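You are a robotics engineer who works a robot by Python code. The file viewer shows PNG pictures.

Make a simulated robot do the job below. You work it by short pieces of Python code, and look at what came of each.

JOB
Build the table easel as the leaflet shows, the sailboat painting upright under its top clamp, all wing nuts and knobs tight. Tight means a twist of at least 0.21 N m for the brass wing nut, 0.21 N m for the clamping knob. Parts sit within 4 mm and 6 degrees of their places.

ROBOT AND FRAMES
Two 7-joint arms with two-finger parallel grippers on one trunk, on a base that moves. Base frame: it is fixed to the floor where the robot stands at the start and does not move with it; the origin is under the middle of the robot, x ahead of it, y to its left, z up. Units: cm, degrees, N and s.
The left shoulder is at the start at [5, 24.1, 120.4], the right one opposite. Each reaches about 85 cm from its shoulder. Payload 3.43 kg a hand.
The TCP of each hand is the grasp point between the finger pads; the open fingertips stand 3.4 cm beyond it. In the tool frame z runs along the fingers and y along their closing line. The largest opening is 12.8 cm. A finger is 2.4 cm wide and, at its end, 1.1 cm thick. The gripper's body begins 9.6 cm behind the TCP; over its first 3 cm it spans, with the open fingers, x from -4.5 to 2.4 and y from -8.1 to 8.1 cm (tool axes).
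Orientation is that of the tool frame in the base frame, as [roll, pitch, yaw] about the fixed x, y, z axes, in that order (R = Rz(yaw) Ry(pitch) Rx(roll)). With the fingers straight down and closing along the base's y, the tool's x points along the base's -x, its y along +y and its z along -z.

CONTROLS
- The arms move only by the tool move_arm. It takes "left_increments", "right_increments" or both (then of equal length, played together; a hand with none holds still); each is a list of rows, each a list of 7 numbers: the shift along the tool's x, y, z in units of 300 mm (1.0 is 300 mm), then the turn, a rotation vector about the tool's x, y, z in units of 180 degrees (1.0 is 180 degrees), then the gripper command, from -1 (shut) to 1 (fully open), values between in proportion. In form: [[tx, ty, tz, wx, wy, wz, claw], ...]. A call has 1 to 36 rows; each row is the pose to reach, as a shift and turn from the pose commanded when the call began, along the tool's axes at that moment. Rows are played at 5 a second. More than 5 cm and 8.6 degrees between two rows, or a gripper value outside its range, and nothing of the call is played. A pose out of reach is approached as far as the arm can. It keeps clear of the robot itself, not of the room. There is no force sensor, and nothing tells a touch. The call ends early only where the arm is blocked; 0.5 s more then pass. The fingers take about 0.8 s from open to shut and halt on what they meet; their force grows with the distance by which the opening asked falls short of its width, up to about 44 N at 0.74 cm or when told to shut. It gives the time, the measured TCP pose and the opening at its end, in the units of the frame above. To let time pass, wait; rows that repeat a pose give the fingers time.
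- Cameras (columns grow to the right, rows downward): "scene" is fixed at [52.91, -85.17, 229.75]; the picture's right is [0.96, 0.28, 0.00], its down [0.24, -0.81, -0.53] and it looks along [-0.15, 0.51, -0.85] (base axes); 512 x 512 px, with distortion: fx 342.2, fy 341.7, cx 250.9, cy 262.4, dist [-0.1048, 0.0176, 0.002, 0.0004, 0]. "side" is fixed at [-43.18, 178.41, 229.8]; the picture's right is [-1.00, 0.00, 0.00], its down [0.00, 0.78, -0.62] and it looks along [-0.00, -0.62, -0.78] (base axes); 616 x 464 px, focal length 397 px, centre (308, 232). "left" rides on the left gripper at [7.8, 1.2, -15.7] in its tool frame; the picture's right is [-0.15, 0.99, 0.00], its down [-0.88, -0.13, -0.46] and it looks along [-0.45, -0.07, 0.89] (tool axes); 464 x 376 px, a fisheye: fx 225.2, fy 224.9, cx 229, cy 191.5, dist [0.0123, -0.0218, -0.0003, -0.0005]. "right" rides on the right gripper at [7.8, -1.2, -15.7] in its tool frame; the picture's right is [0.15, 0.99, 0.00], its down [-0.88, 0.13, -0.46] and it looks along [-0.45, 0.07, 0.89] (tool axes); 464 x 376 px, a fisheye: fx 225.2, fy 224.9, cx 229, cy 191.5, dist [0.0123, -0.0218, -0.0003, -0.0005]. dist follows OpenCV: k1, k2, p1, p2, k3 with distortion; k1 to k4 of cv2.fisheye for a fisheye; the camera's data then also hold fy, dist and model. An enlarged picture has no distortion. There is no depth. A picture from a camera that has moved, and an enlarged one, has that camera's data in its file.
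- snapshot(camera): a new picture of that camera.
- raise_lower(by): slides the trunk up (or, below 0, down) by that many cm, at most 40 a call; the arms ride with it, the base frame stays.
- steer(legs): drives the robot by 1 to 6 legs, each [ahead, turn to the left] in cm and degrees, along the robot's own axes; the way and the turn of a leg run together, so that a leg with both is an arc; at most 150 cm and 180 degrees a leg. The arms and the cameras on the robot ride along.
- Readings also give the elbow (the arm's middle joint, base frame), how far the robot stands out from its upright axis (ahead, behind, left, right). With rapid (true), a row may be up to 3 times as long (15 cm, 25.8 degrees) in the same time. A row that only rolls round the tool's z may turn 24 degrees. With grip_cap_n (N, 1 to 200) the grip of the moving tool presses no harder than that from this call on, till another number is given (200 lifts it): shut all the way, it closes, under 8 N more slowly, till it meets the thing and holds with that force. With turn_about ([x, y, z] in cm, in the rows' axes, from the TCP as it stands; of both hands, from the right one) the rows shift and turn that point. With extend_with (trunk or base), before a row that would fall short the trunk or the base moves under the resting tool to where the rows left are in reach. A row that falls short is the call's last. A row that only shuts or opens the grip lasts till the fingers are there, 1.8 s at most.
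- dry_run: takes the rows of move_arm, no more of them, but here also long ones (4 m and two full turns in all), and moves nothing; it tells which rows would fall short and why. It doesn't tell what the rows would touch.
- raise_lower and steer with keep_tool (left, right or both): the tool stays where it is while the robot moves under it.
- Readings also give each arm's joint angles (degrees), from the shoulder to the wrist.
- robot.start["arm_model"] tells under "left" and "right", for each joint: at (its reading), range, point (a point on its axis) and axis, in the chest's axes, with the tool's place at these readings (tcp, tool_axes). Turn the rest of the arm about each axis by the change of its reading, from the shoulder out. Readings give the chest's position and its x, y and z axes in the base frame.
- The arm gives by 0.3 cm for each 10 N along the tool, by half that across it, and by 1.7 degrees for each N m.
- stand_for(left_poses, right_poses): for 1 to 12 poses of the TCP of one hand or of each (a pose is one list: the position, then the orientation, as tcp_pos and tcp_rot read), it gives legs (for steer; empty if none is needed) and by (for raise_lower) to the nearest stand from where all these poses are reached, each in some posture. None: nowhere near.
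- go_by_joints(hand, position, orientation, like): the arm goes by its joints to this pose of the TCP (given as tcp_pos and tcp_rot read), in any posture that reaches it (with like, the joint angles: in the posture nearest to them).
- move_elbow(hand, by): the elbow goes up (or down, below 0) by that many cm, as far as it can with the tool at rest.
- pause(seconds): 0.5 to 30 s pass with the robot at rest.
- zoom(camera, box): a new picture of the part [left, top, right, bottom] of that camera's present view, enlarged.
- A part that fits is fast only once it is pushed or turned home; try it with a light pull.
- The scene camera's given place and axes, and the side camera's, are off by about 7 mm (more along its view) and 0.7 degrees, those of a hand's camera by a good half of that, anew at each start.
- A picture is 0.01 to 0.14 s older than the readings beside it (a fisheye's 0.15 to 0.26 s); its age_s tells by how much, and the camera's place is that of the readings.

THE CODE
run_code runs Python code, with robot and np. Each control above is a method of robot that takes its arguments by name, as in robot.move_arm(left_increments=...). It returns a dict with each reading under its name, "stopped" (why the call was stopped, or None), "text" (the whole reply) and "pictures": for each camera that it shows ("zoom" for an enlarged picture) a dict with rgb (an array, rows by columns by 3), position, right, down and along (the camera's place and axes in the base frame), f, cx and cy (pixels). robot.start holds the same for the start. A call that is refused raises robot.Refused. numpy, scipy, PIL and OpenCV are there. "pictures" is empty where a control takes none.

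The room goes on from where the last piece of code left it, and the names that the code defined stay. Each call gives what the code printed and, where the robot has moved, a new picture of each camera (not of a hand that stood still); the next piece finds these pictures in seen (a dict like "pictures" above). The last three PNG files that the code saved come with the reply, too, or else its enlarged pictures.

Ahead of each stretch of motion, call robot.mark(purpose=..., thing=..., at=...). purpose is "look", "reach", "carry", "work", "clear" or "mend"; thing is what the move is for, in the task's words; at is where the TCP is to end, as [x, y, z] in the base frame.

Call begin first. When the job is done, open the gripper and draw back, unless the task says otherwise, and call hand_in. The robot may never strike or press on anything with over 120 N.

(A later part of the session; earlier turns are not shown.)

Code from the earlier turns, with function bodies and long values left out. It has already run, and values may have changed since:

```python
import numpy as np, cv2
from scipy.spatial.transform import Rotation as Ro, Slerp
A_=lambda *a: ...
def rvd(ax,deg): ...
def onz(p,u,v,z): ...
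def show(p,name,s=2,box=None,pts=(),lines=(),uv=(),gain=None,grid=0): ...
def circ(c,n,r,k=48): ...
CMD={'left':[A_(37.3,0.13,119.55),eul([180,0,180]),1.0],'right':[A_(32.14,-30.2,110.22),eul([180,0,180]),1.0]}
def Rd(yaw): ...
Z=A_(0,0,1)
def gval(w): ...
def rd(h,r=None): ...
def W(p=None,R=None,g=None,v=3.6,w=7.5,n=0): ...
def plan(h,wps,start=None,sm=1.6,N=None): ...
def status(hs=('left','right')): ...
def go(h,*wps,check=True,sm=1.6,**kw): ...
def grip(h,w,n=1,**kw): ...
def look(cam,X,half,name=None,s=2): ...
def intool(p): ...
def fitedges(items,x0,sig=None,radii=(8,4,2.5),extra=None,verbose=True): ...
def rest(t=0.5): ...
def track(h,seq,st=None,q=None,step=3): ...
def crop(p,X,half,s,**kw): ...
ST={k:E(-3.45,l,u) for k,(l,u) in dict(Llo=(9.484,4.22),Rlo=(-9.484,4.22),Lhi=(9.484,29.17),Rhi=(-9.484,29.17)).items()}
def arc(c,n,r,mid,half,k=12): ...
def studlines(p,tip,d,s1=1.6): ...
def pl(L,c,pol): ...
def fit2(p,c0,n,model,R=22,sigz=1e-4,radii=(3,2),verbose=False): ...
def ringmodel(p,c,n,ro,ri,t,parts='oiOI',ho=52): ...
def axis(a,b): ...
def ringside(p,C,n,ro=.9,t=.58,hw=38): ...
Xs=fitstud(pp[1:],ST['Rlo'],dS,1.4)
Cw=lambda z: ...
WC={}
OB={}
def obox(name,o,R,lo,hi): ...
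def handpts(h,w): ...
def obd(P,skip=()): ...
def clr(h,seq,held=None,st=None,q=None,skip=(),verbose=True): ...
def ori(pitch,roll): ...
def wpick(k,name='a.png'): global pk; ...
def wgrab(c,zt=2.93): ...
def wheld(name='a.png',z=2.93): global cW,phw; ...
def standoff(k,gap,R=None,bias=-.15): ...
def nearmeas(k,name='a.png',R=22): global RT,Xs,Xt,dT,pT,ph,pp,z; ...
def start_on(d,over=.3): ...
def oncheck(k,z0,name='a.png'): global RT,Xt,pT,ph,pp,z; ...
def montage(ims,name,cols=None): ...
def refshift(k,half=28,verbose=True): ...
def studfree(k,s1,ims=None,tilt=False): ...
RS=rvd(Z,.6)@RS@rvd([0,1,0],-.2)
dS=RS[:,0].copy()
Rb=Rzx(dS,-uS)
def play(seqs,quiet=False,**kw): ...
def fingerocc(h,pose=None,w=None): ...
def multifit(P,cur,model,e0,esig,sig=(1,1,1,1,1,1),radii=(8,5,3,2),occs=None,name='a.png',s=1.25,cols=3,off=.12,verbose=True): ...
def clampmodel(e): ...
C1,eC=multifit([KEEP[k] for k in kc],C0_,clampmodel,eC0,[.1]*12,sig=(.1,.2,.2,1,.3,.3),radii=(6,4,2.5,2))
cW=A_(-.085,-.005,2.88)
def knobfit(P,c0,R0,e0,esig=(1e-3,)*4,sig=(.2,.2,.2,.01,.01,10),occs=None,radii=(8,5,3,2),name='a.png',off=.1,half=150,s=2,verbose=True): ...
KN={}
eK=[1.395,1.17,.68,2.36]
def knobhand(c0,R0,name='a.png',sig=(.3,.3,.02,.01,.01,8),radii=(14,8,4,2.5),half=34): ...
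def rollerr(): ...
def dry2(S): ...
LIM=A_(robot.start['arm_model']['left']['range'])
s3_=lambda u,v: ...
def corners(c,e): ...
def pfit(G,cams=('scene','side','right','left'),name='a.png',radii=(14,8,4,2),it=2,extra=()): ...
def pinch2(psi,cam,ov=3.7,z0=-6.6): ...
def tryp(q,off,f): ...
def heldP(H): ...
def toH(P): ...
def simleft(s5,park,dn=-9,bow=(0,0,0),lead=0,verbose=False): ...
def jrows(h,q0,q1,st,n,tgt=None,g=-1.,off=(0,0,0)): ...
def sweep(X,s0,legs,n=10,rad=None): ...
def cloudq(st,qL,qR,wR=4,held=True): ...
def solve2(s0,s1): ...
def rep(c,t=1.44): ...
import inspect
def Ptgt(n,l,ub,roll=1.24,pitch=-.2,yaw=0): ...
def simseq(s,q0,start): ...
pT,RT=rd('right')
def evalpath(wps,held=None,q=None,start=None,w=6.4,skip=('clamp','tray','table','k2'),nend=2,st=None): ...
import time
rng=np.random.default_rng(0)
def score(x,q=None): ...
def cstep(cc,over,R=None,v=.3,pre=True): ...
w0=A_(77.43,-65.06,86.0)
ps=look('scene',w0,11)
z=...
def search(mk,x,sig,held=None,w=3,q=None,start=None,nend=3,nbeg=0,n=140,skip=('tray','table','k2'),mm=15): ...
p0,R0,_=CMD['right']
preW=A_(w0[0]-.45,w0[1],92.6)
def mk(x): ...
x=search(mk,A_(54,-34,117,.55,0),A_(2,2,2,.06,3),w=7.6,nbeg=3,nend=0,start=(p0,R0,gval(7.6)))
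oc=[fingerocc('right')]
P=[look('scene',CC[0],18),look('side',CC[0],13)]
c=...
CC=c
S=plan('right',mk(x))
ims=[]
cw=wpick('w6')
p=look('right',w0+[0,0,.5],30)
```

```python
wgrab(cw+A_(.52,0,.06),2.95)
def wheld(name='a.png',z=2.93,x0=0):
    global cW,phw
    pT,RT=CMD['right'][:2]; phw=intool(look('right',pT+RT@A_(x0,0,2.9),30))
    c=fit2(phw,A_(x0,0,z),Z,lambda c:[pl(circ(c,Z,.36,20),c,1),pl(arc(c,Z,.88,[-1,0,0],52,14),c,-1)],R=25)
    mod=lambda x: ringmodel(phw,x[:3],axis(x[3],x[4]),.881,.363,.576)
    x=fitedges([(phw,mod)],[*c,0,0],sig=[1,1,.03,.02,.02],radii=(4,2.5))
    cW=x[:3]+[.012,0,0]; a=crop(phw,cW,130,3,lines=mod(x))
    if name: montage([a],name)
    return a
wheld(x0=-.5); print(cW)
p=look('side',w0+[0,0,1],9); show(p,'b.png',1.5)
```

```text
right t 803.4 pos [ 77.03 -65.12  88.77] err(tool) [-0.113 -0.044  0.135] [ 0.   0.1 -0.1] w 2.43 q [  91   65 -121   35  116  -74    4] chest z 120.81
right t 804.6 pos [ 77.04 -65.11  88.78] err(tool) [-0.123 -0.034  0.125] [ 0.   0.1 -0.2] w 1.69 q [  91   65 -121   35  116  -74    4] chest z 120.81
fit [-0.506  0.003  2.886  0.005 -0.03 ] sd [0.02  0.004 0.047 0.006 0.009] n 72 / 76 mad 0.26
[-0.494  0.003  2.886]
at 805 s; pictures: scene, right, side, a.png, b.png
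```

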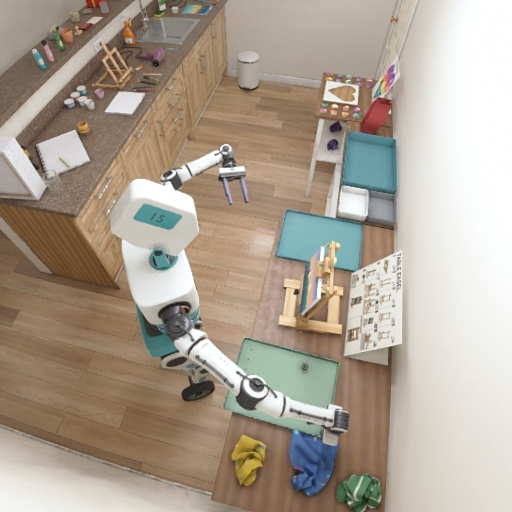

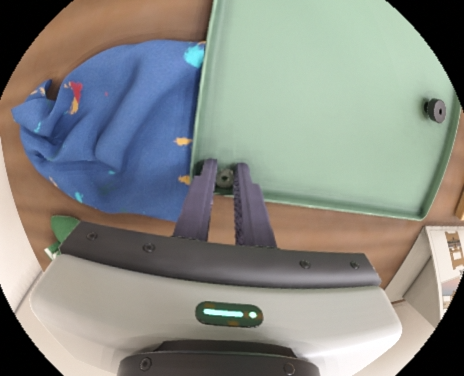

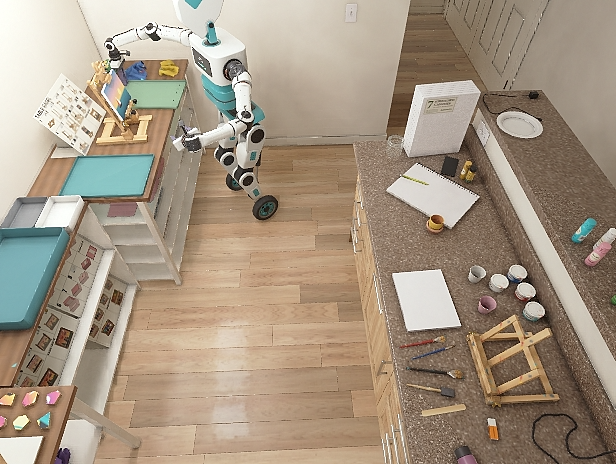

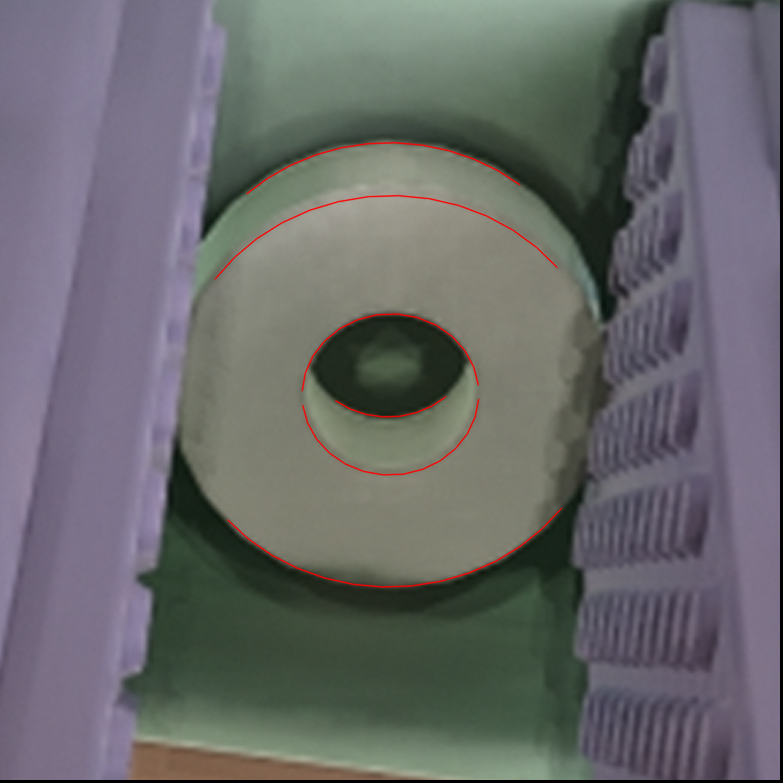

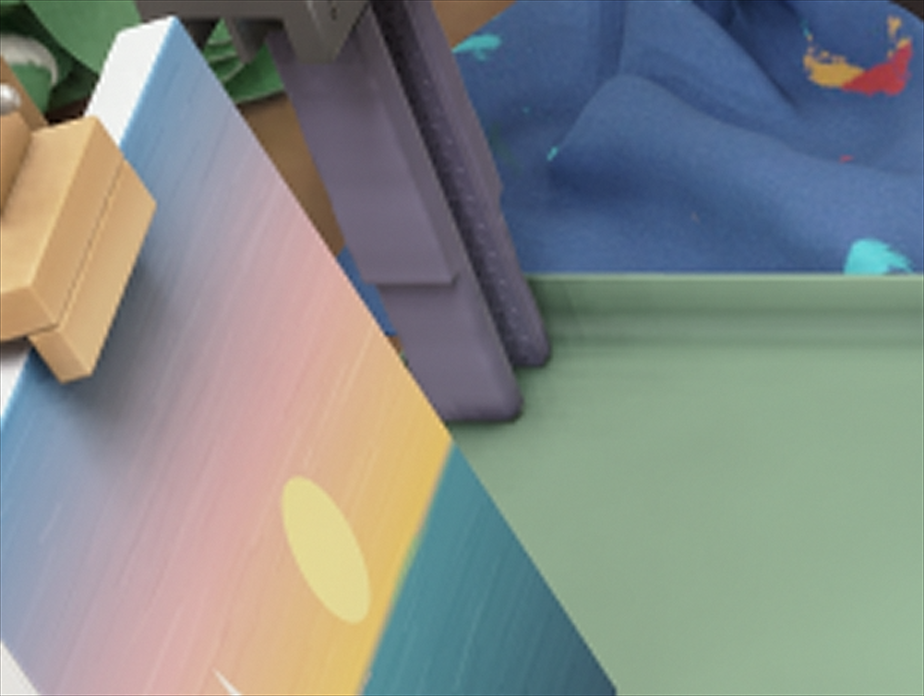

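```python
p0,R0,_=CMD['right']; pS=standoff('Chi',.55,bias=-.03); print(pS, RS.T@(pS-ST['Chi']))
def mk(x): return [W(p0+[-.3,.1,3.5],v=2),W(A_(*x[:3]),ori(x[3],x[4])),W(A_(*x[5:8]),ori(x[8],x[9])),W(pS-dS*1.3,Rb),W(pS,v=.9)]
x=search(mk,A_(57,-38,112,.35,0,49,-22,122,.7,0),A_(2,2,2,.06,3,2,2,2,.06,3),w=1.7,nbeg=3,nend=5,n=200,mm=12)
S=plan('right',mk(x)); _=clr('right',S,skip=('tray',)); print(dry2({'right':S}))
```

```text
[ 56.172 -15.607 122.261] [-4.016 -0.003 -0.524]
first (10.0, 25, array([34., 39., 23., 17., 50., 13., 52.]), 5.0, array([ 131.,   16., -120.,  112.,   53., -100.,  120.,    0.]))
[ 55.12 -35.2  112.21   0.38  -1.19  52.28 -24.92 121.34   0.75  -1.17] (np.float64(10.781663670876314), 23, array([35., 40., 23., 15., 50., 12., 53.]), 4.5, array([ 129.,   17., -119.,  112.,   52., -102.,  119.,    0.]))
0 [ 76.9 -65.1  89.6] [  94   67 -122   38  114  -74    5] m 25 e0.0 fing 0.9 table;
1 [ 76.7 -64.9  91.3] [  98   68 -123   41  111  -76    7] m 24 e0.0 fing 2.6 table;
2 [ 75.7 -63.7  93.1] [ 105   72 -124   52  106  -77   13] m 23 e0.0 fing 4.4 table;
3 [ 74.  -61.3  94.9] [ 113   78 -124   66   98  -77   22] m 22 e0.0 
4 [ 72.1 -58.7  96.6] [ 118   82 -124   77   92  -79   31] m 23 e0.0 
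5 [ 70.2 -56.2  98.3] [ 121   84 -123   87   88  -81   38] m 24 e0.0 
6 [ 68.4 -53.6 100. ] [ 123   85 -121   95   85  -83   44] m 25 e0.0 
7 [ 66.5 -51.  101.7] [ 125   86 -120  103   83  -85   51] m 27 e0.0 
8 [ 64.7 -48.5 103.4] [ 126   85 -119  109   82  -87   57] m 27 e0.0 
9 [ 62.8 -45.9 105.1] [ 127   83 -118  114   81  -89   63] m 26 e0.0 
10 [ 61.  -43.3 106.8] [ 129   80 -116  119   81  -90   70] m 25 e0.0 
11 [ 59.1 -40.8 108.5] [ 130   75 -115  122   82  -91   76] m 21 e0.0 
12 [ 57.3 -38.2 110.2] [ 131   70 -114  125   83  -92   82] m 19 e0.0 
13 [ 55.6 -35.6 112. ] [ 132   64 -112  127   84  -93   89] m 17 e0.0 
14 [ 54.5 -33.  114.2] [ 133   58 -111  128   82  -94   95] m 16 e0.0 fing 5.1 paint;
15 [ 53.8 -30.4 116.5] [ 134   51 -110  129   79  -96  102] m 15 e0.0 fing 4.5 paint;
16 [ 53.1 -27.7 118.8] [ 135   43 -109  128   76  -99  107] m 15 e0.0 fing 5.3 paint;
17 [ 52.7 -25.  120.8] [ 135   36 -110  126   72 -101  112] m 13 e0.0 fing 5.8 nutRhi;
18 [ 53.2 -21.7 121.8] [ 134   29 -112  123   65 -102  115] m 12 e0.0 fing 4.2 clampOn;
19 [ 54.2 -18.3 122.2] [ 131   22 -115  118   58 -103  118] m 11 e0.0 fing 2.4 stChi;
20 [ 55.1 -16.1 122.4] [ 130   18 -117  114   54 -103  119] m 12 e0.0 fing 1.4 stChi;
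21 [ 55.9 -15.6 122.3] [ 129   17 -118  112   52 -102  119] m 12 e0.0 fing 0.7 stChi;
22 [ 56.2 -15.6 122.3] [ 129   17 -119  112   52 -102  119] m 13 e0.0 fing 0.5 stChi;
every row is in reach
at 805 s; pictures: scene, side
```

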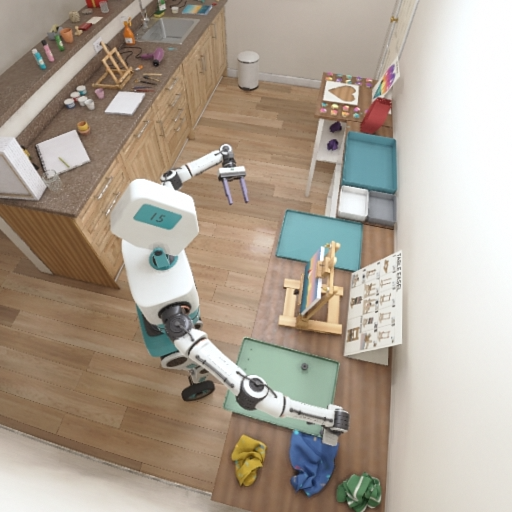

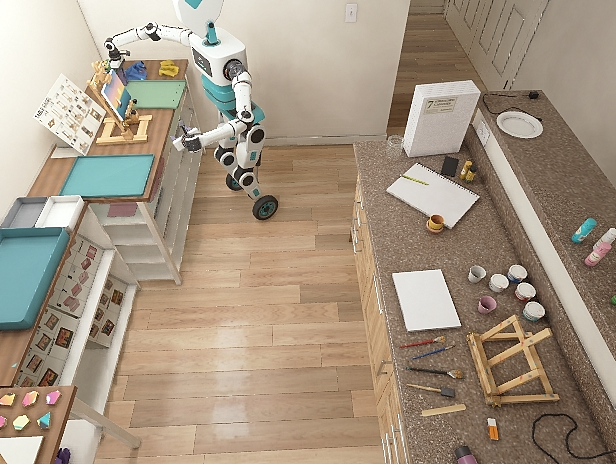

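```python
def mk(x): return [W(p0+[-.3,.1,3.5],v=2),W(A_(*x[:3]),ori(x[3],x[4])),W(A_(*x[5:8])+[-.5,0,0],ori(x[8],x[9])),W(pS-dS*1.7,Rb),W(pS,v=.8)]
S=plan('right',mk(x))
robot.mark(purpose='carry',thing='washer',at=pS.round(1).tolist())
play({'right':S}); rest(); status(['right'])
a=wheld('b.png',z=2.89,x0=-.5); print(cW)
d=nearmeas('Chi')
```

```text
right t 810.5 pos [ 56.21 -15.71 122.28] err(tool) [-0.024 -0.106  0.023] [-0.11  0.2   0.09] w 1.69 q [ 131   16 -121  112   53  -99  120] chest z 120.85
right t 811.0 pos [ 56.2  -15.72 122.28] err(tool) [-0.022 -0.115  0.012] [-0.21  0.2   0.09] w 1.69 q [ 131   16 -121  112   53  -99  120] chest z 120.85
fit [-0.526  0.015  2.961 -0.015 -0.034] sd [0.023 0.003 0.053 0.007 0.009] n 76 / 76 mad 0.24
[-0.514  0.015  2.961]
stud - hole [-0.13   0.135  0.48 ] by readings [0.002 0.045 0.469]
Traceback (most recent call last):
  File "code377", line 6, in <module>
    d=nearmeas('Chi')
  File "code106", line 14, in nearmeas
    montage([crop(pp[1],Xs,60,5,lines=L(pp[1])),crop(ph,X,90,3.4,lines=studthru(ph,Xt,dT)+[circ(cW,Z,.36)]),crop(pp[2],Xs,60,5,lines=L(pp[2]))],name)
                                      ~^^^^^^^
TypeError: 'list' object is not callable
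at 811 s; pictures: scene, right, side, b.png
```

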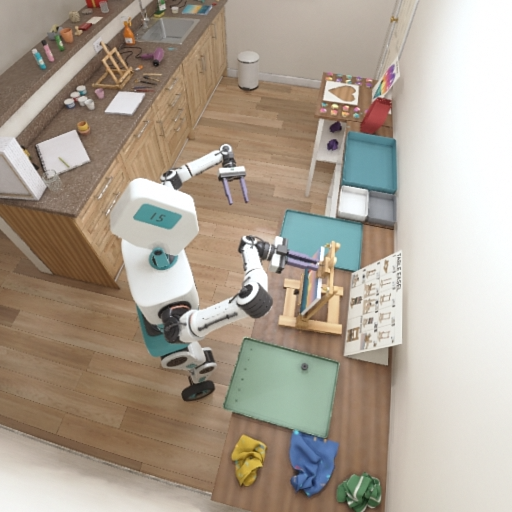

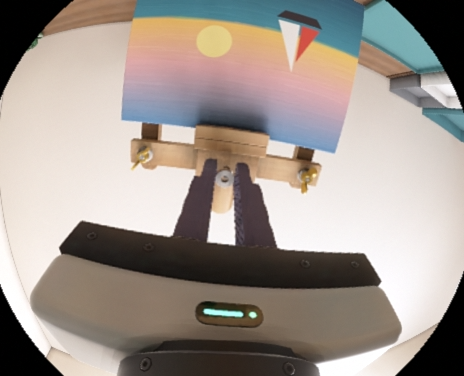

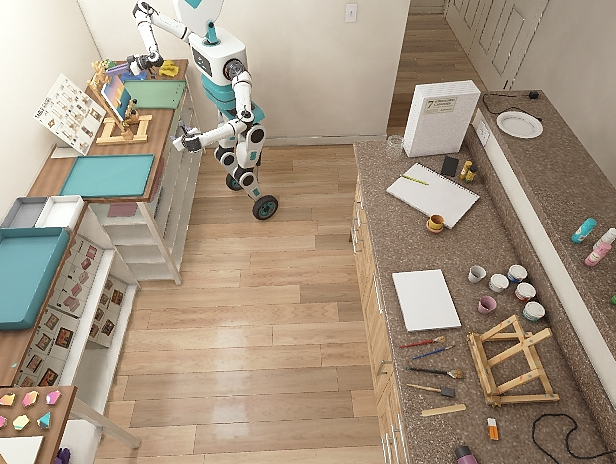

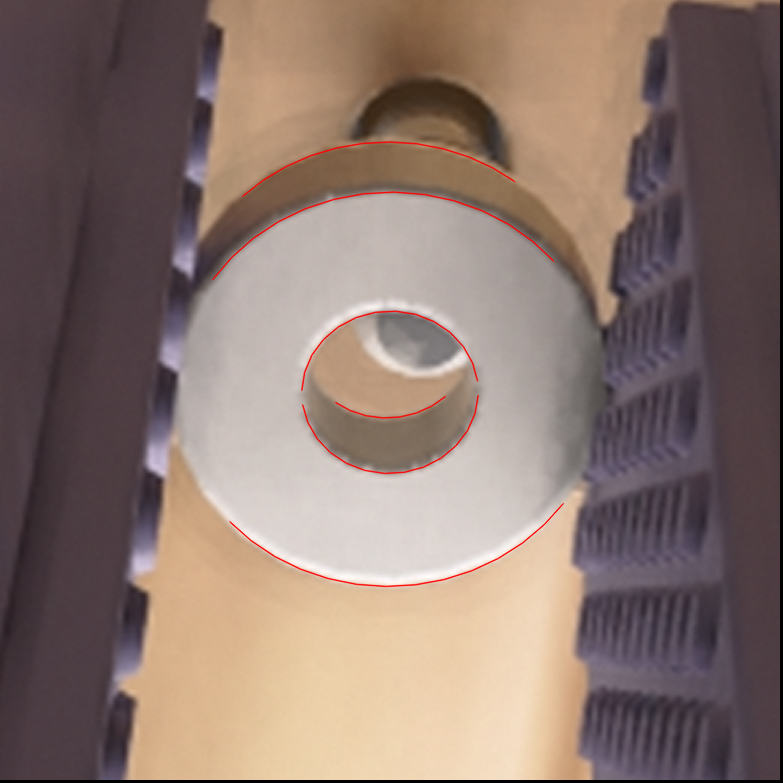

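```python
L=lambda p: studlines(p,Xs,dS,1.4)+ringside(p,Cw(z),RT[:,2])
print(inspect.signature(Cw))
d=nearmeas('Chi'); print(d, 'z',z)
```

```text
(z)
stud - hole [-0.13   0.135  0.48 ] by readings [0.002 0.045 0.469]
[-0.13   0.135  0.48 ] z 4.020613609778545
at 811 s; pictures: a.png
```

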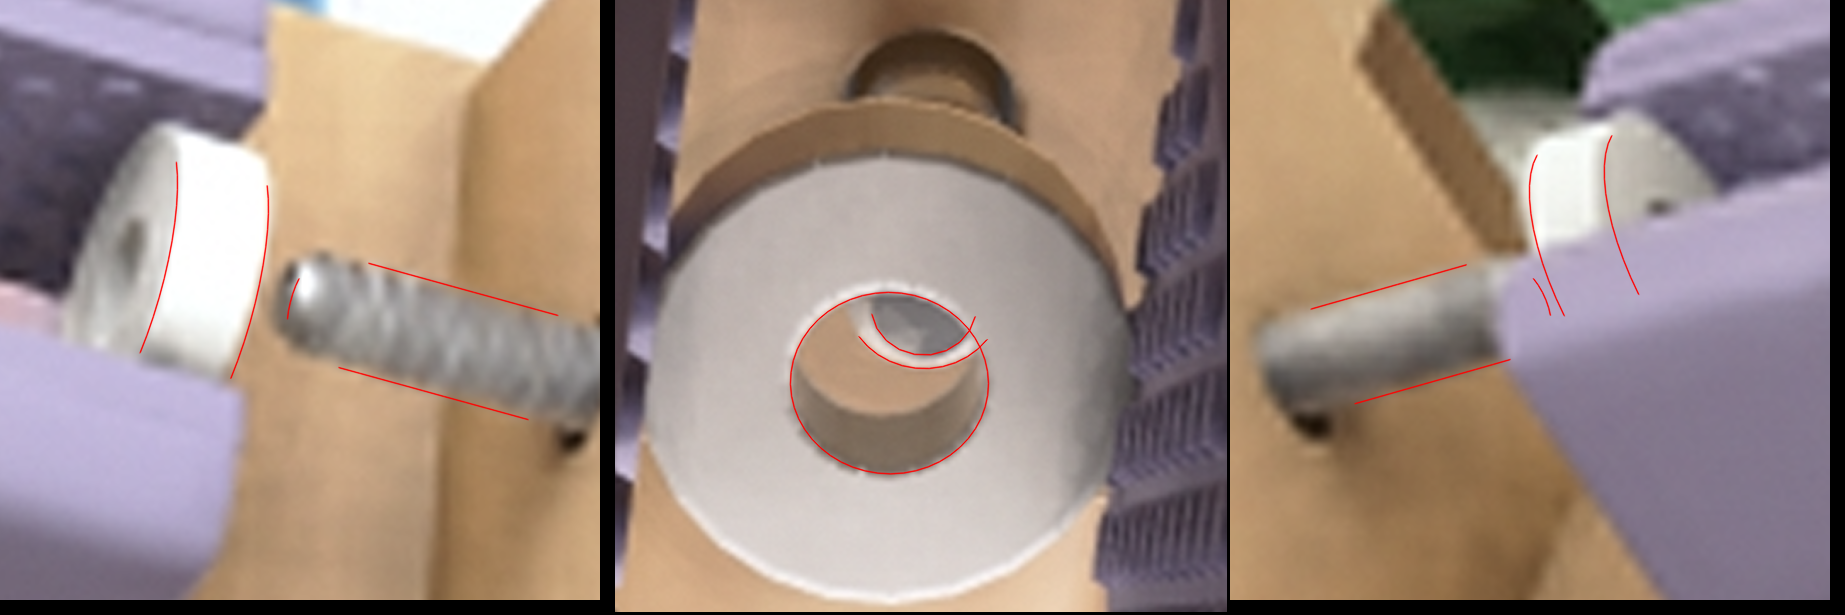

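```python
start_on(A_(-.11,.125,.48),.35)
oncheck('Chi',.35); refshift('Ctop'); print(rollerr())
```

```text
right t 812.8 pos [ 57.07 -15.38 122.16] err(tool) [0.008 0.012 0.086] [-0.22  0.1   0.13] w 1.69 q [ 130   16 -121  110   52  -99  120] chest z 120.85
Ctop shift (n,l,u) [-0.128  0.011 -0.001] [0.98, 0.98] 0.2
(array([-0.02, -0.  ,  0.15]), array([0.02, 0.01, 0.07]))
at 813 s; pictures: scene, right, side, a.png
```

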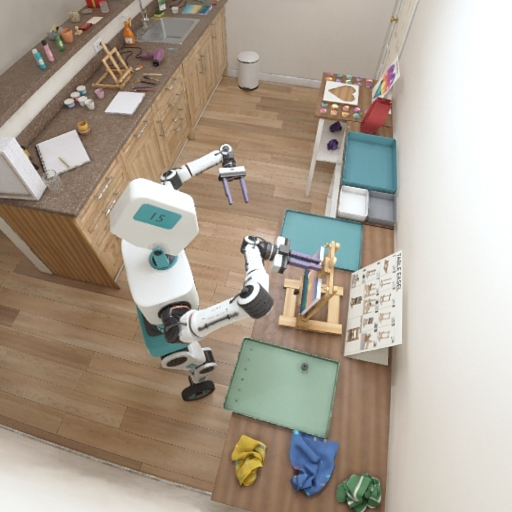

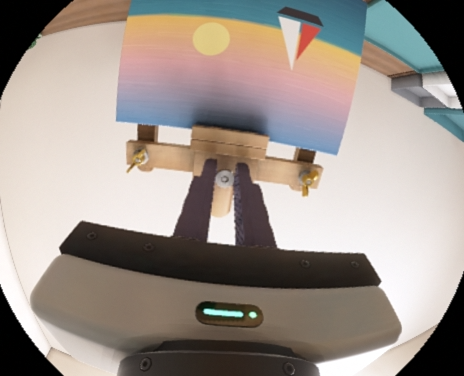

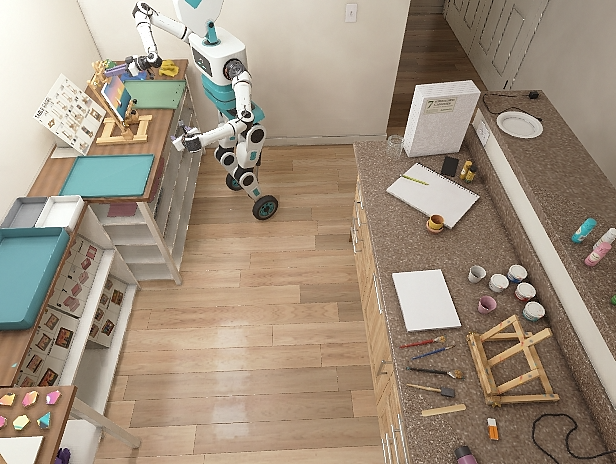

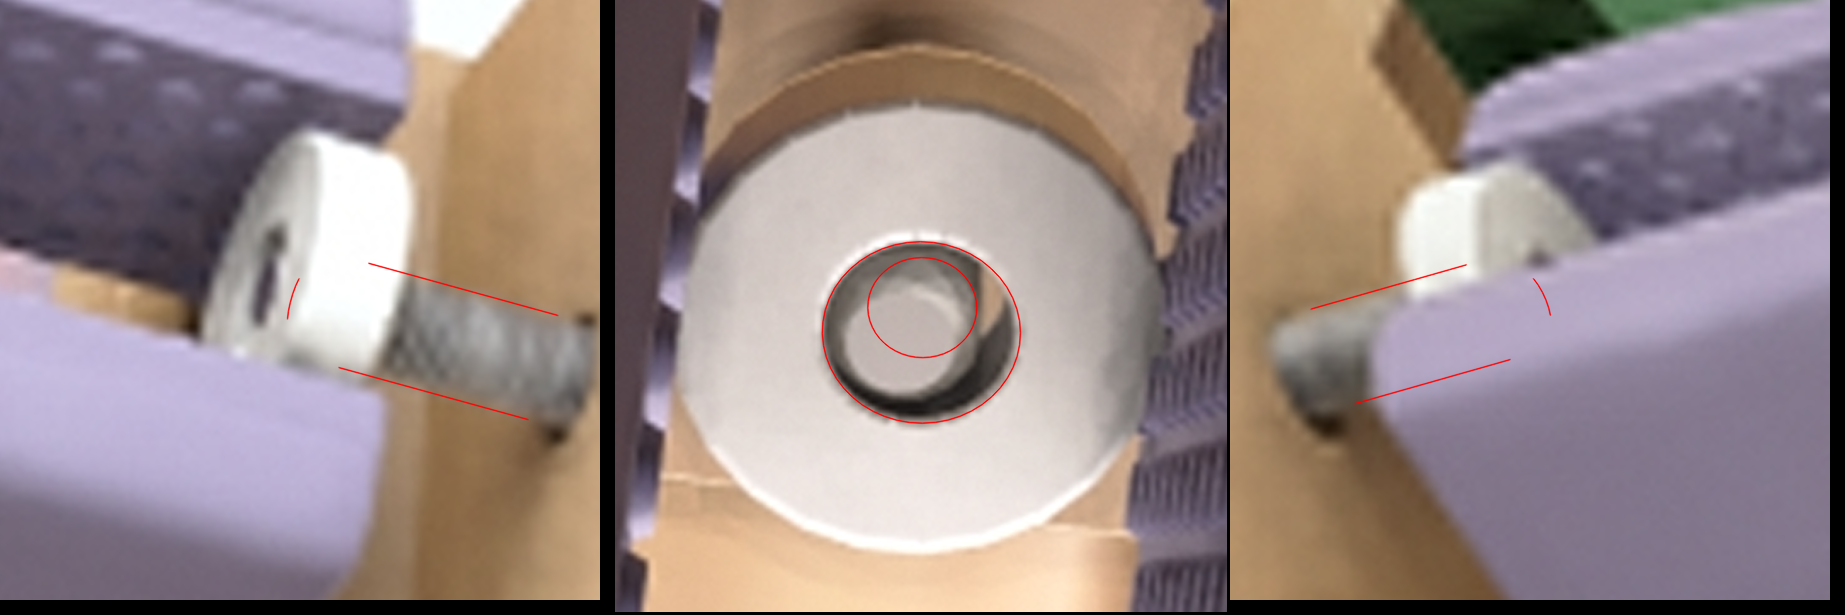

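```python
pT,RT=CMD['right'][:2]
go('right',W(pT+RT@A_(0,-.06,1.12),v=.35),sm=1); rest()
oncheck('Chi',1.5); refshift('Ctop'); print(rollerr())
p=look('scene',ST['Chi']+dS*2.5,16); show(p,'b.png',2)
```

```text
right t 814.8 pos [ 58.04 -15.44 121.86] err(tool) [ 0.089 -0.084 -0.033] [-0.21  0.2   0.09] w 1.69 q [ 130   17 -123  110   52  -97  120] chest z 121.1
Ctop shift (n,l,u) [-0.018  0.004  0.004] [0.98, 0.99] 0.1
(array([-0.31,  0.2 ,  0.09]), array([ 0.07, -0.08, -0.01]))
at 815 s; pictures: scene, right, side, a.png, b.png
```

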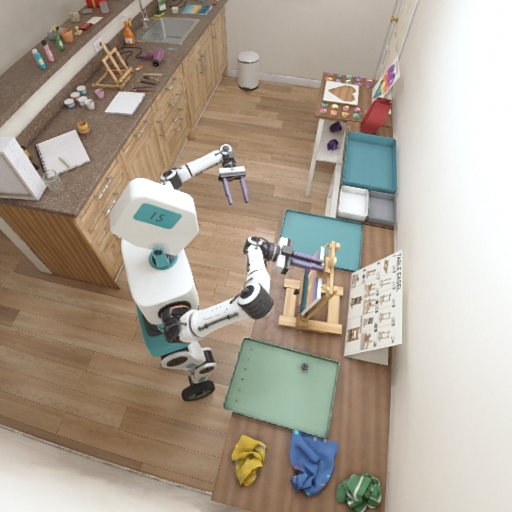

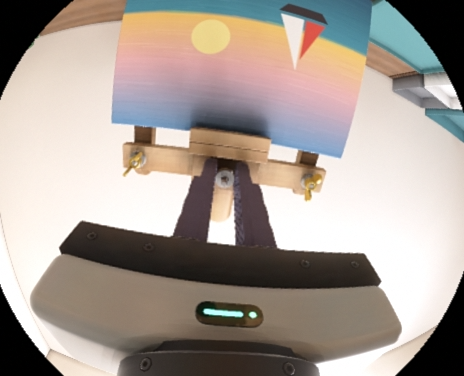

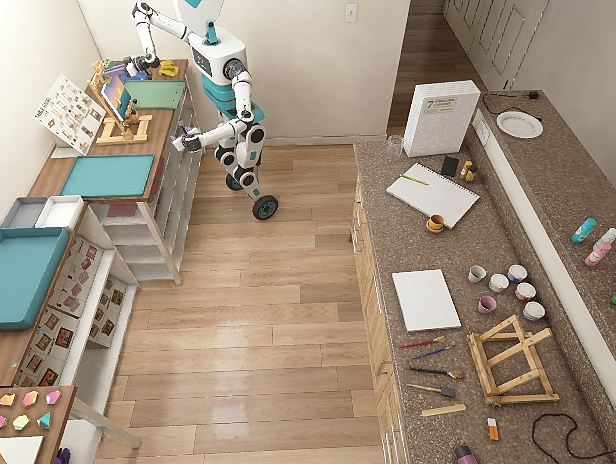

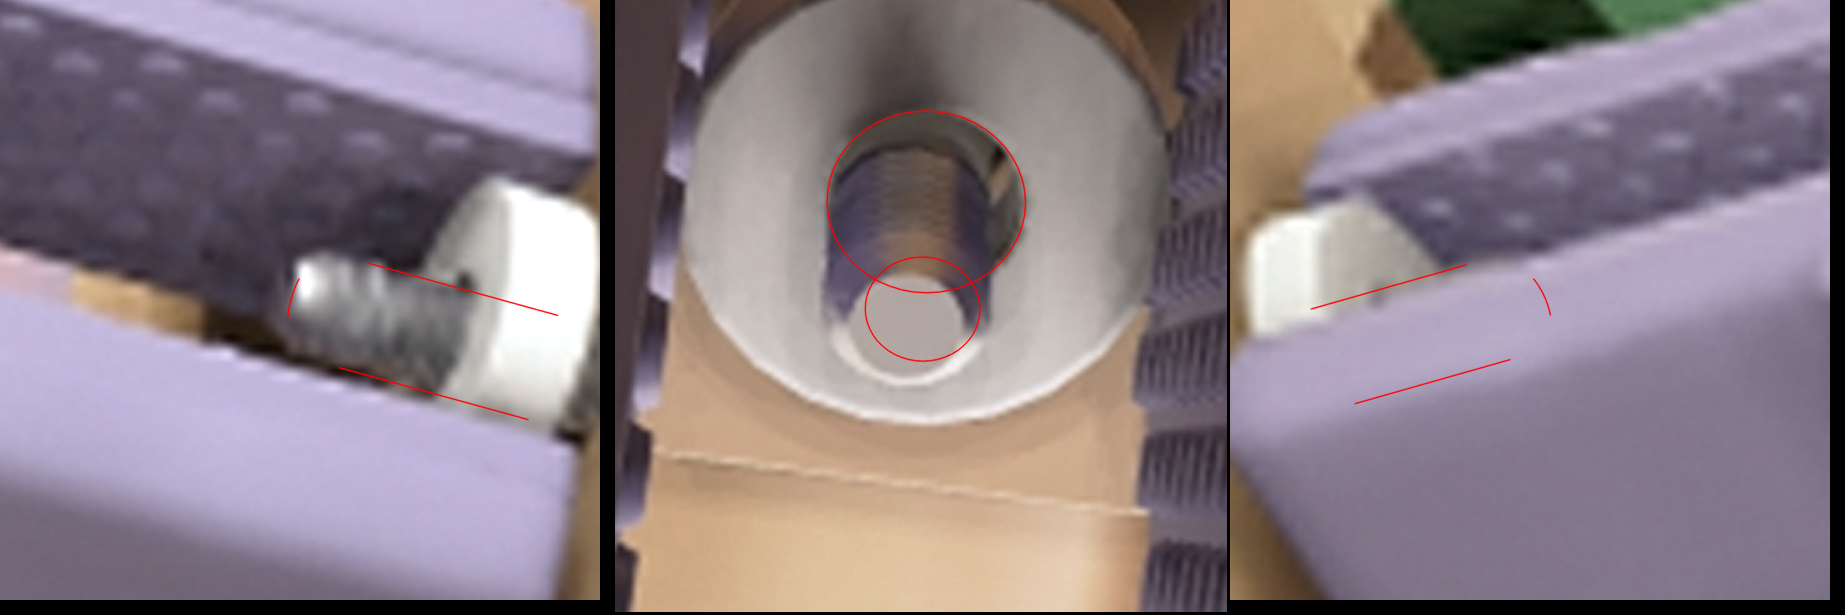

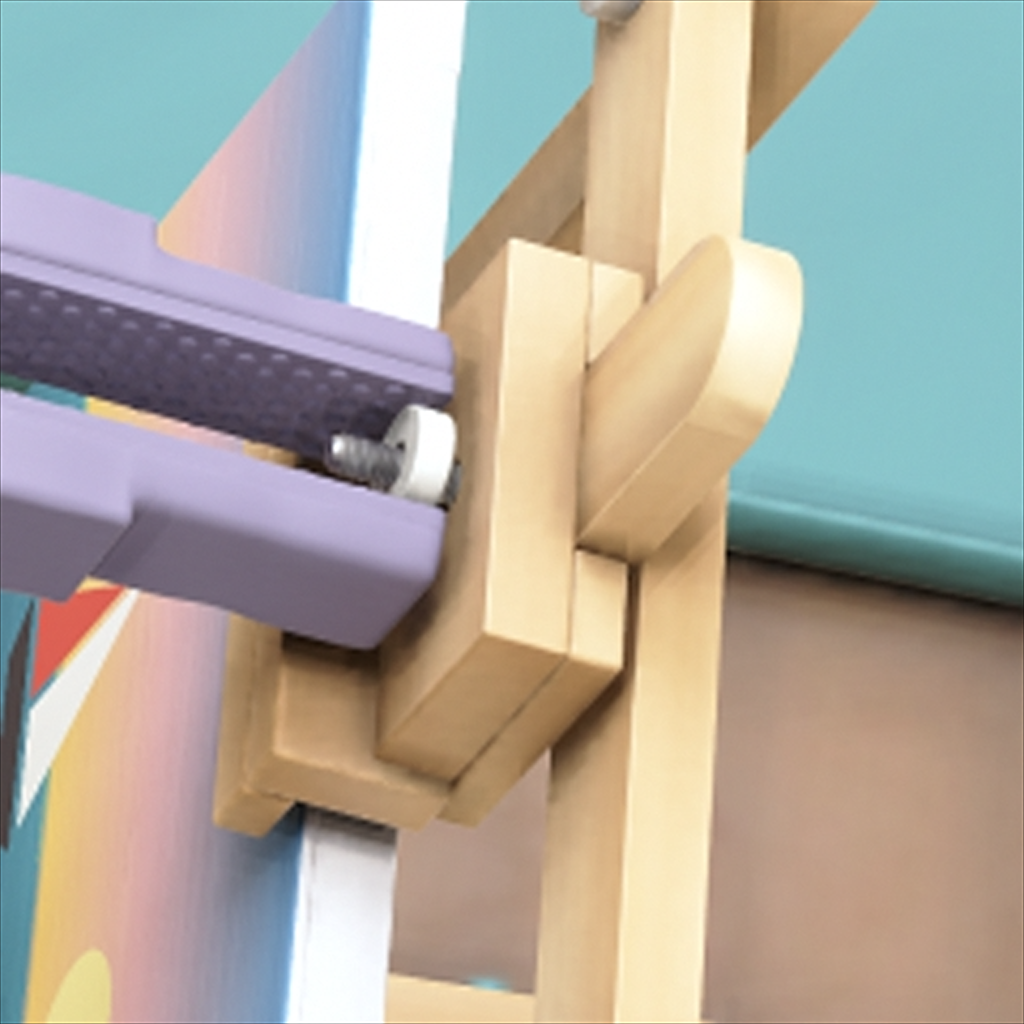

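```python
pT,RT=CMD['right'][:2]
go('right',W(pT+RT@A_(0,0,.2),n=2),sm=1)
robot.mark(purpose='clear',thing='washer',at=(pT-dS*4).round(1).tolist())
grip('right',3.0); rest(); refshift('Ctop')
p=look('scene',ST['Chi']+dS*1.5,12); show(p,'b.png',1.5)
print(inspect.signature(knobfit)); print(KN)
k0=A_(64.82,-43.32,87.84); Rk0=Rd(8.9)
P=[look('scene',k0,11),look('side',k0,8)]
Kc,KR,_=knobfit(P,k0,Rk0,eK,sig=(.3,.3,.1,.01,.01,8),radii=(10,6,3,2),name='a.png',off=0,half=150,s=2)
print(Kc,KR.round(3),np.degrees(np.arctan2(-KR[1,0],-KR[0,0])))
```

```text
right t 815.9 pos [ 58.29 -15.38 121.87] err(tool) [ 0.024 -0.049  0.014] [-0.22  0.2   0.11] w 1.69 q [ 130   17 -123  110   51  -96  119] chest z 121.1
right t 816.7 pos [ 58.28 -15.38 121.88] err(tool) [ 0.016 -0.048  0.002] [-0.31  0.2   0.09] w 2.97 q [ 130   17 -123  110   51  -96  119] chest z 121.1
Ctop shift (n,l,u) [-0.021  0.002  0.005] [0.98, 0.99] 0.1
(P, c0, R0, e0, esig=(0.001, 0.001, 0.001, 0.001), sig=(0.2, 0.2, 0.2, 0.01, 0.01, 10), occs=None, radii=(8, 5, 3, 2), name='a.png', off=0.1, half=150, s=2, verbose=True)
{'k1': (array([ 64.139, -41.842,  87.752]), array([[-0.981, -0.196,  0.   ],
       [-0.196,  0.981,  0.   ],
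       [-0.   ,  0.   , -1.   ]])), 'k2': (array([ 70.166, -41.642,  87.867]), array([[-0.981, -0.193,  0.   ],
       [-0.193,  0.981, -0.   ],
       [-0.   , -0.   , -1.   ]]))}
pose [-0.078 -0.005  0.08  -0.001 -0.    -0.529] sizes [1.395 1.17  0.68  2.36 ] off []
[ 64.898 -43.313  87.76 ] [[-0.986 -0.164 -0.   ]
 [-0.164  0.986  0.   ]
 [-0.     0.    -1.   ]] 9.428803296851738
at 817 s; pictures: scene, right, side, b.png, a.png
```

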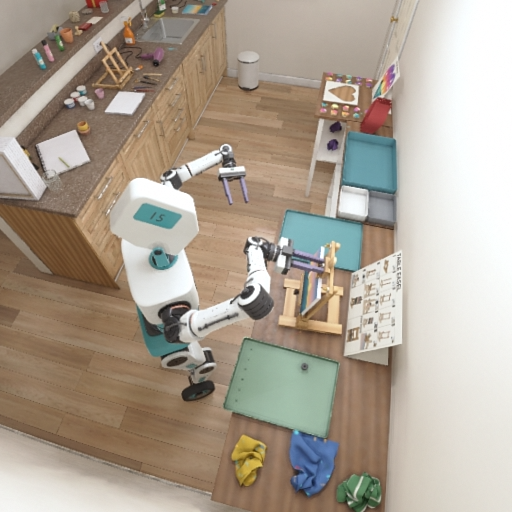

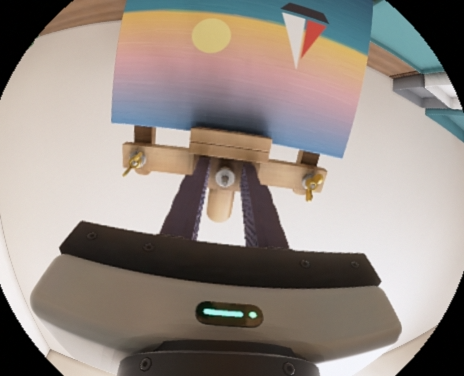

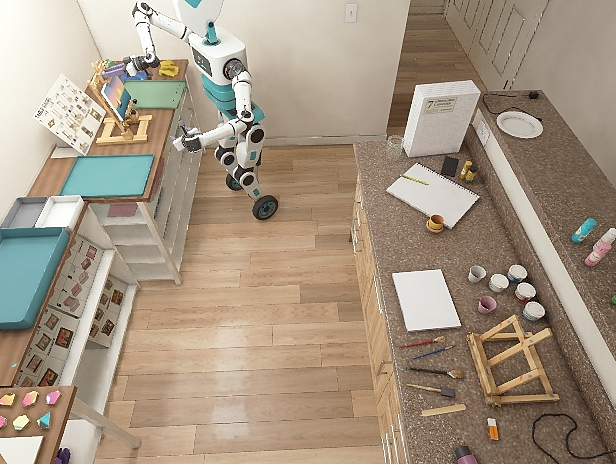

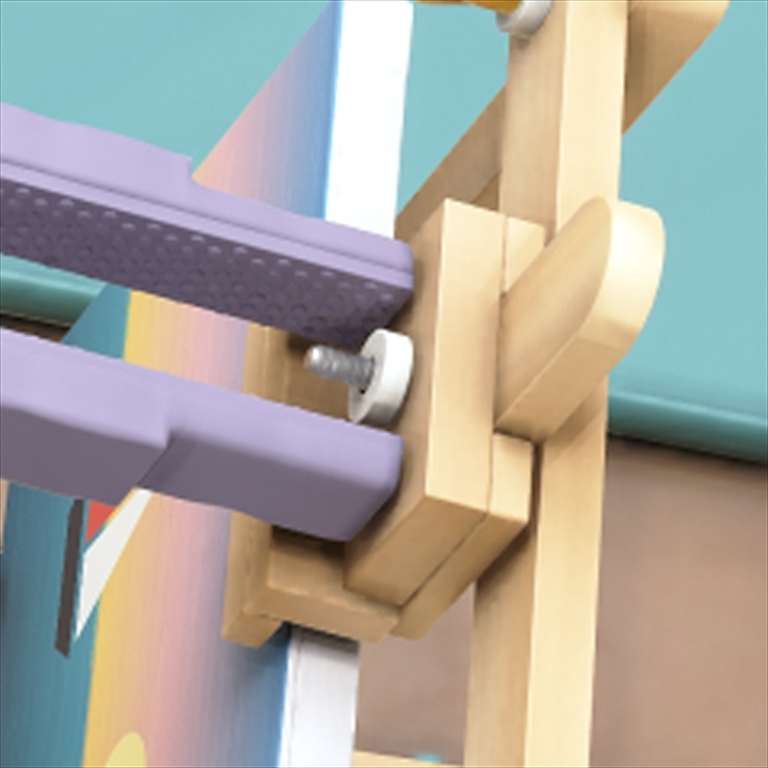

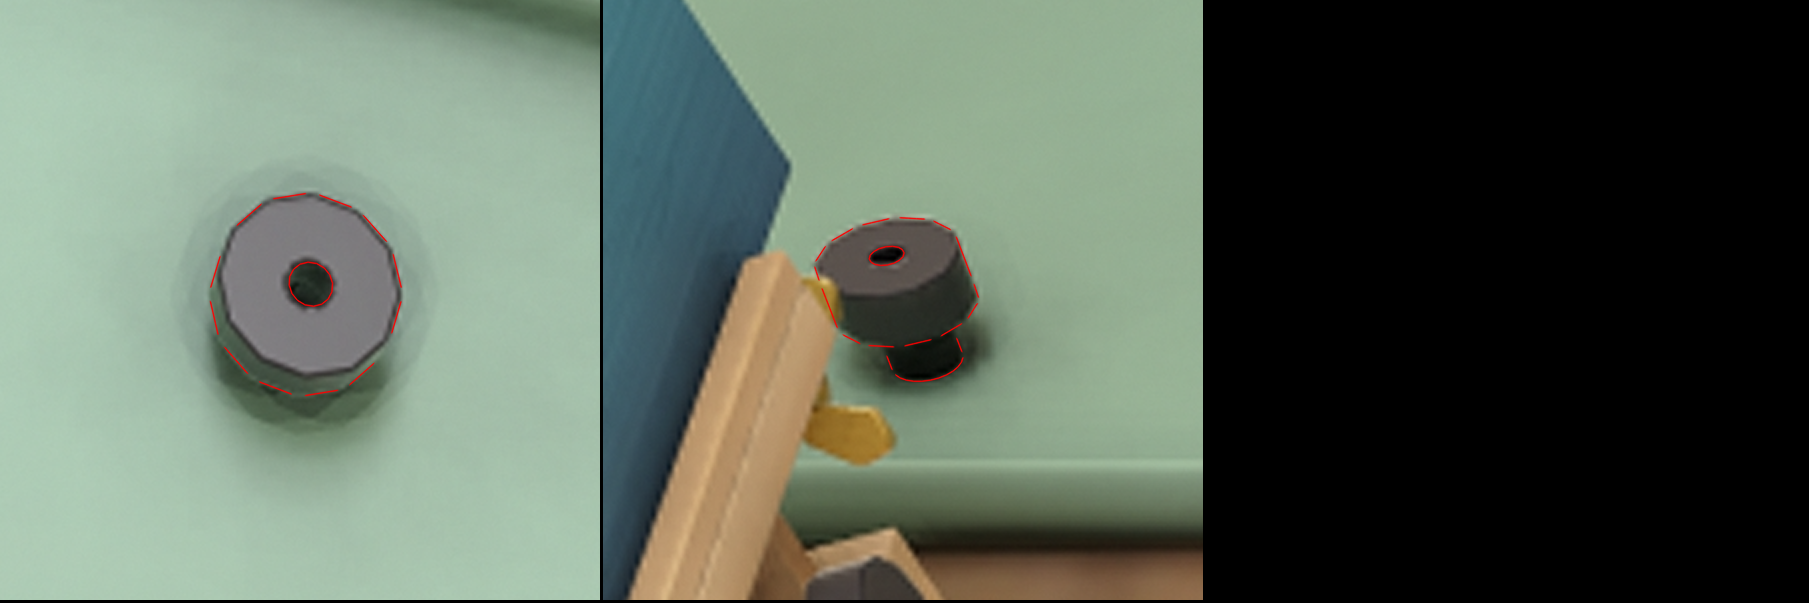

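```python
KN['k2']=(Kc,KR); p0,R0,_=CMD['right']; yawK=144.4; preK=Kc+[0,0,5.4]
print(np.degrees(Ro.from_matrix(ori(0,-139.4).T@Rd(yawK)).as_rotvec()))
obox('k2',Kc,np.eye(3),[-1.4,-1.4,-2.4],[1.4,1.4,0])
def mk(x): return [W(p0-dS*3.6,v=2),W(A_(*x[:3]),ori(x[3],x[4]),g=gval(3.8)),W(A_(*x[5:8]),ori(x[8],x[9])),W(preK+[-.5,0,2],Rd(yawK)),W(preK,v=2)]
x=search(mk,A_(50,-23,121,.72,-35,56,-39,108,.3,-95),A_(2,2,2,.06,8,2,2,2,.06,8),w=3.8,nbeg=5,nend=3,n=200,mm=12)
S=plan('right',mk(x)); _=clr('right',S,skip=('tray',)); print(dry2({'right':S}))
```

```text
[-0.  0.  0.]
first (np.float64(9.164403007558724), 26, array([28., 39., 12., 12., 62., 15., 51.]), 4.8, array([ 117.,   64., -135.,   89.,  102.,  -70.,  -89.,    0.]))
[ 49.11 -21.79 123.24   0.75 -29.84  57.07 -39.88 108.37   0.2  -94.35] (9.6, 26, array([28., 39., 17., 14., 64., 14., 51.]), 5.0, array([ 114.,   66., -130.,   89.,  100.,  -72.,  -88.,    0.]))
0 [ 57.6 -15.4 122. ] [ 130   17 -122  110   52  -98  120] m 17 e0.0 fing 0.0 clampOn;
1 [ 56.  -15.6 122.4] [ 131   16 -121  112   54 -100  121] m 15 e0.0 fing 1.1 clampOn;
2 [ 54.4 -16.2 122.7] [ 133   16 -119  115   57 -101  118] m 14 e0.0 fing 2.2 stChi;
3 [ 53.2 -17.4 122.8] [ 135   19 -117  117   62 -100  112] m 15 e0.0 fing 3.4 stChi;
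4 [ 52.  -18.7 123. ] [ 137   21 -116  119   67  -99  105] m 16 e0.0 fing 4.7 stChi;
5 [ 50.8 -19.9 123.1] [ 139   23 -114  120   72  -98   97] m 16 e0.0 
6 [ 49.8 -21.3 123.1] [ 141   25 -112  121   78  -98   90] m 16 e0.0 
7 [ 49.6 -22.8 122.4] [ 142   29 -111  124   80  -97   82] m 18 e0.0 
8 [ 50.3 -24.5 121. ] [ 141   35 -112  127   81  -94   74] m 17 e0.0 
9 [ 51.1 -26.3 119.5] [ 141   42 -113  129   81  -91   64] m 15 e0.0 
10 [ 51.9 -28.  118.1] [ 141   48 -114  130   82  -89   54] m 14 e0.0 fing 5.3 paint;
11 [ 52.6 -29.8 116.6] [ 141   53 -116  130   83  -87   43] m 14 e0.0 fing 5.0 paint;
12 [ 53.4 -31.6 115.2] [ 140   58 -117  129   85  -86   31] m 14 e0.0 fing 5.2 paint;
13 [ 54.2 -33.3 113.7] [ 140   62 -118  128   87  -86   20] m 16 e0.0 
14 [ 55.  -35.1 112.3] [ 139   66 -120  126   89  -86    9] m 18 e0.0 
15 [ 55.7 -36.9 110.9] [ 138   68 -121  123   90  -87   -2] m 20 e0.0 
16 [ 56.5 -38.6 109.4] [ 137   70 -122  121   92  -88  -12] m 23 e0.0 
17 [ 57.4 -39.9 107.7] [ 136   72 -124  118   92  -88  -22] m 23 e0.0 
18 [ 58.5 -40.6 105.7] [ 133   73 -125  115   92  -86  -32] m 21 e0.0 
19 [ 59.7 -41.1 103.7] [ 131   73 -126  111   93  -84  -43] m 20 e0.0 
20 [ 60.8 -41.6 101.6] [ 128   72 -127  107   94  -81  -54] m 19 e0.0 
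21 [ 62.  -42.2  99.6] [ 125   71 -128  103   96  -79  -64] m 18 e0.0 
22 [ 63.1 -42.7  97.5] [ 121   69 -129   98   98  -77  -75] m 17 e0.0 
23 [ 64.1 -43.1  95.5] [ 118   67 -130   93  100  -75  -84] m 17 e0.0 fing 4.3 k2;
24 [ 64.7 -43.3  93.8] [ 115   66 -130   90  100  -73  -88] m 16 e0.0 fing 2.6 k2;
25 [ 64.9 -43.3  93.2] [ 114   66 -130   89  100  -72  -88] m 16 e0.0 fing 2.0 k2;
every row is in reach
at 817 s; pictures: scene, side
```

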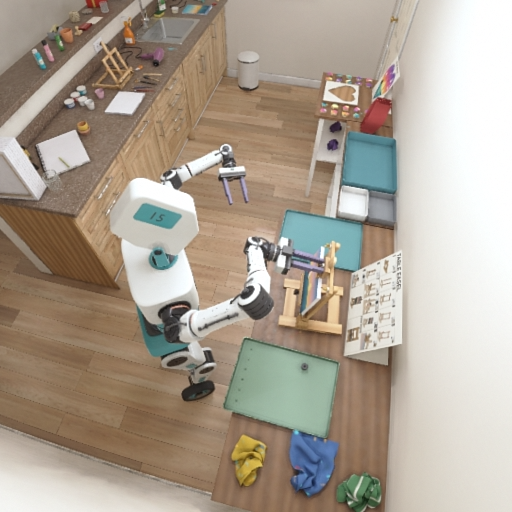

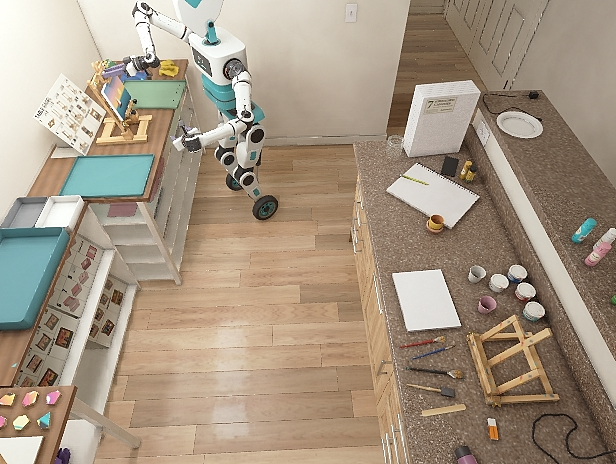

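```python
robot.mark(purpose='reach',thing='clamping knob',at=(Kc+[0,0,2.45]).round(1).tolist())
play({'right':S}); rest(); status(['right'])
pT,RT=rd('right'); print('expected',RT.T@(Kc-pT))
ck,Rk=knobhand(RT.T@(Kc-pT),rvd(Z,15))
ims=[]; studfree('Chi',.9,ims); montage(ims,'b.png'); refshift('Ctop')
```

```text
right t 823.4 pos [ 64.77 -43.6   93.11] err(tool) [0.063 0.307 0.05 ] [-0.1  0.  -0.1] w 3.76 q [ 107   67 -121   89   97  -75  -88] chest z 121.15
right t 823.9 pos [ 64.78 -43.6   93.11] err(tool) [0.071 0.302 0.05 ] [-0.1  0.  -0.1] w 3.76 q [ 107   67 -121   89   97  -75  -88] chest z 121.15
expected [-0.071 -0.311  5.349]
knob in tool [-0.017 -0.167  5.359] turn [-0.    -0.    15.791]
Chi moved [-0.003  0.005  0.001]
Ctop shift (n,l,u) [-0.021  0.003  0.005] [0.98, 0.99] 0.1
at 824 s; pictures: scene, right, side, a.png, b.png
```

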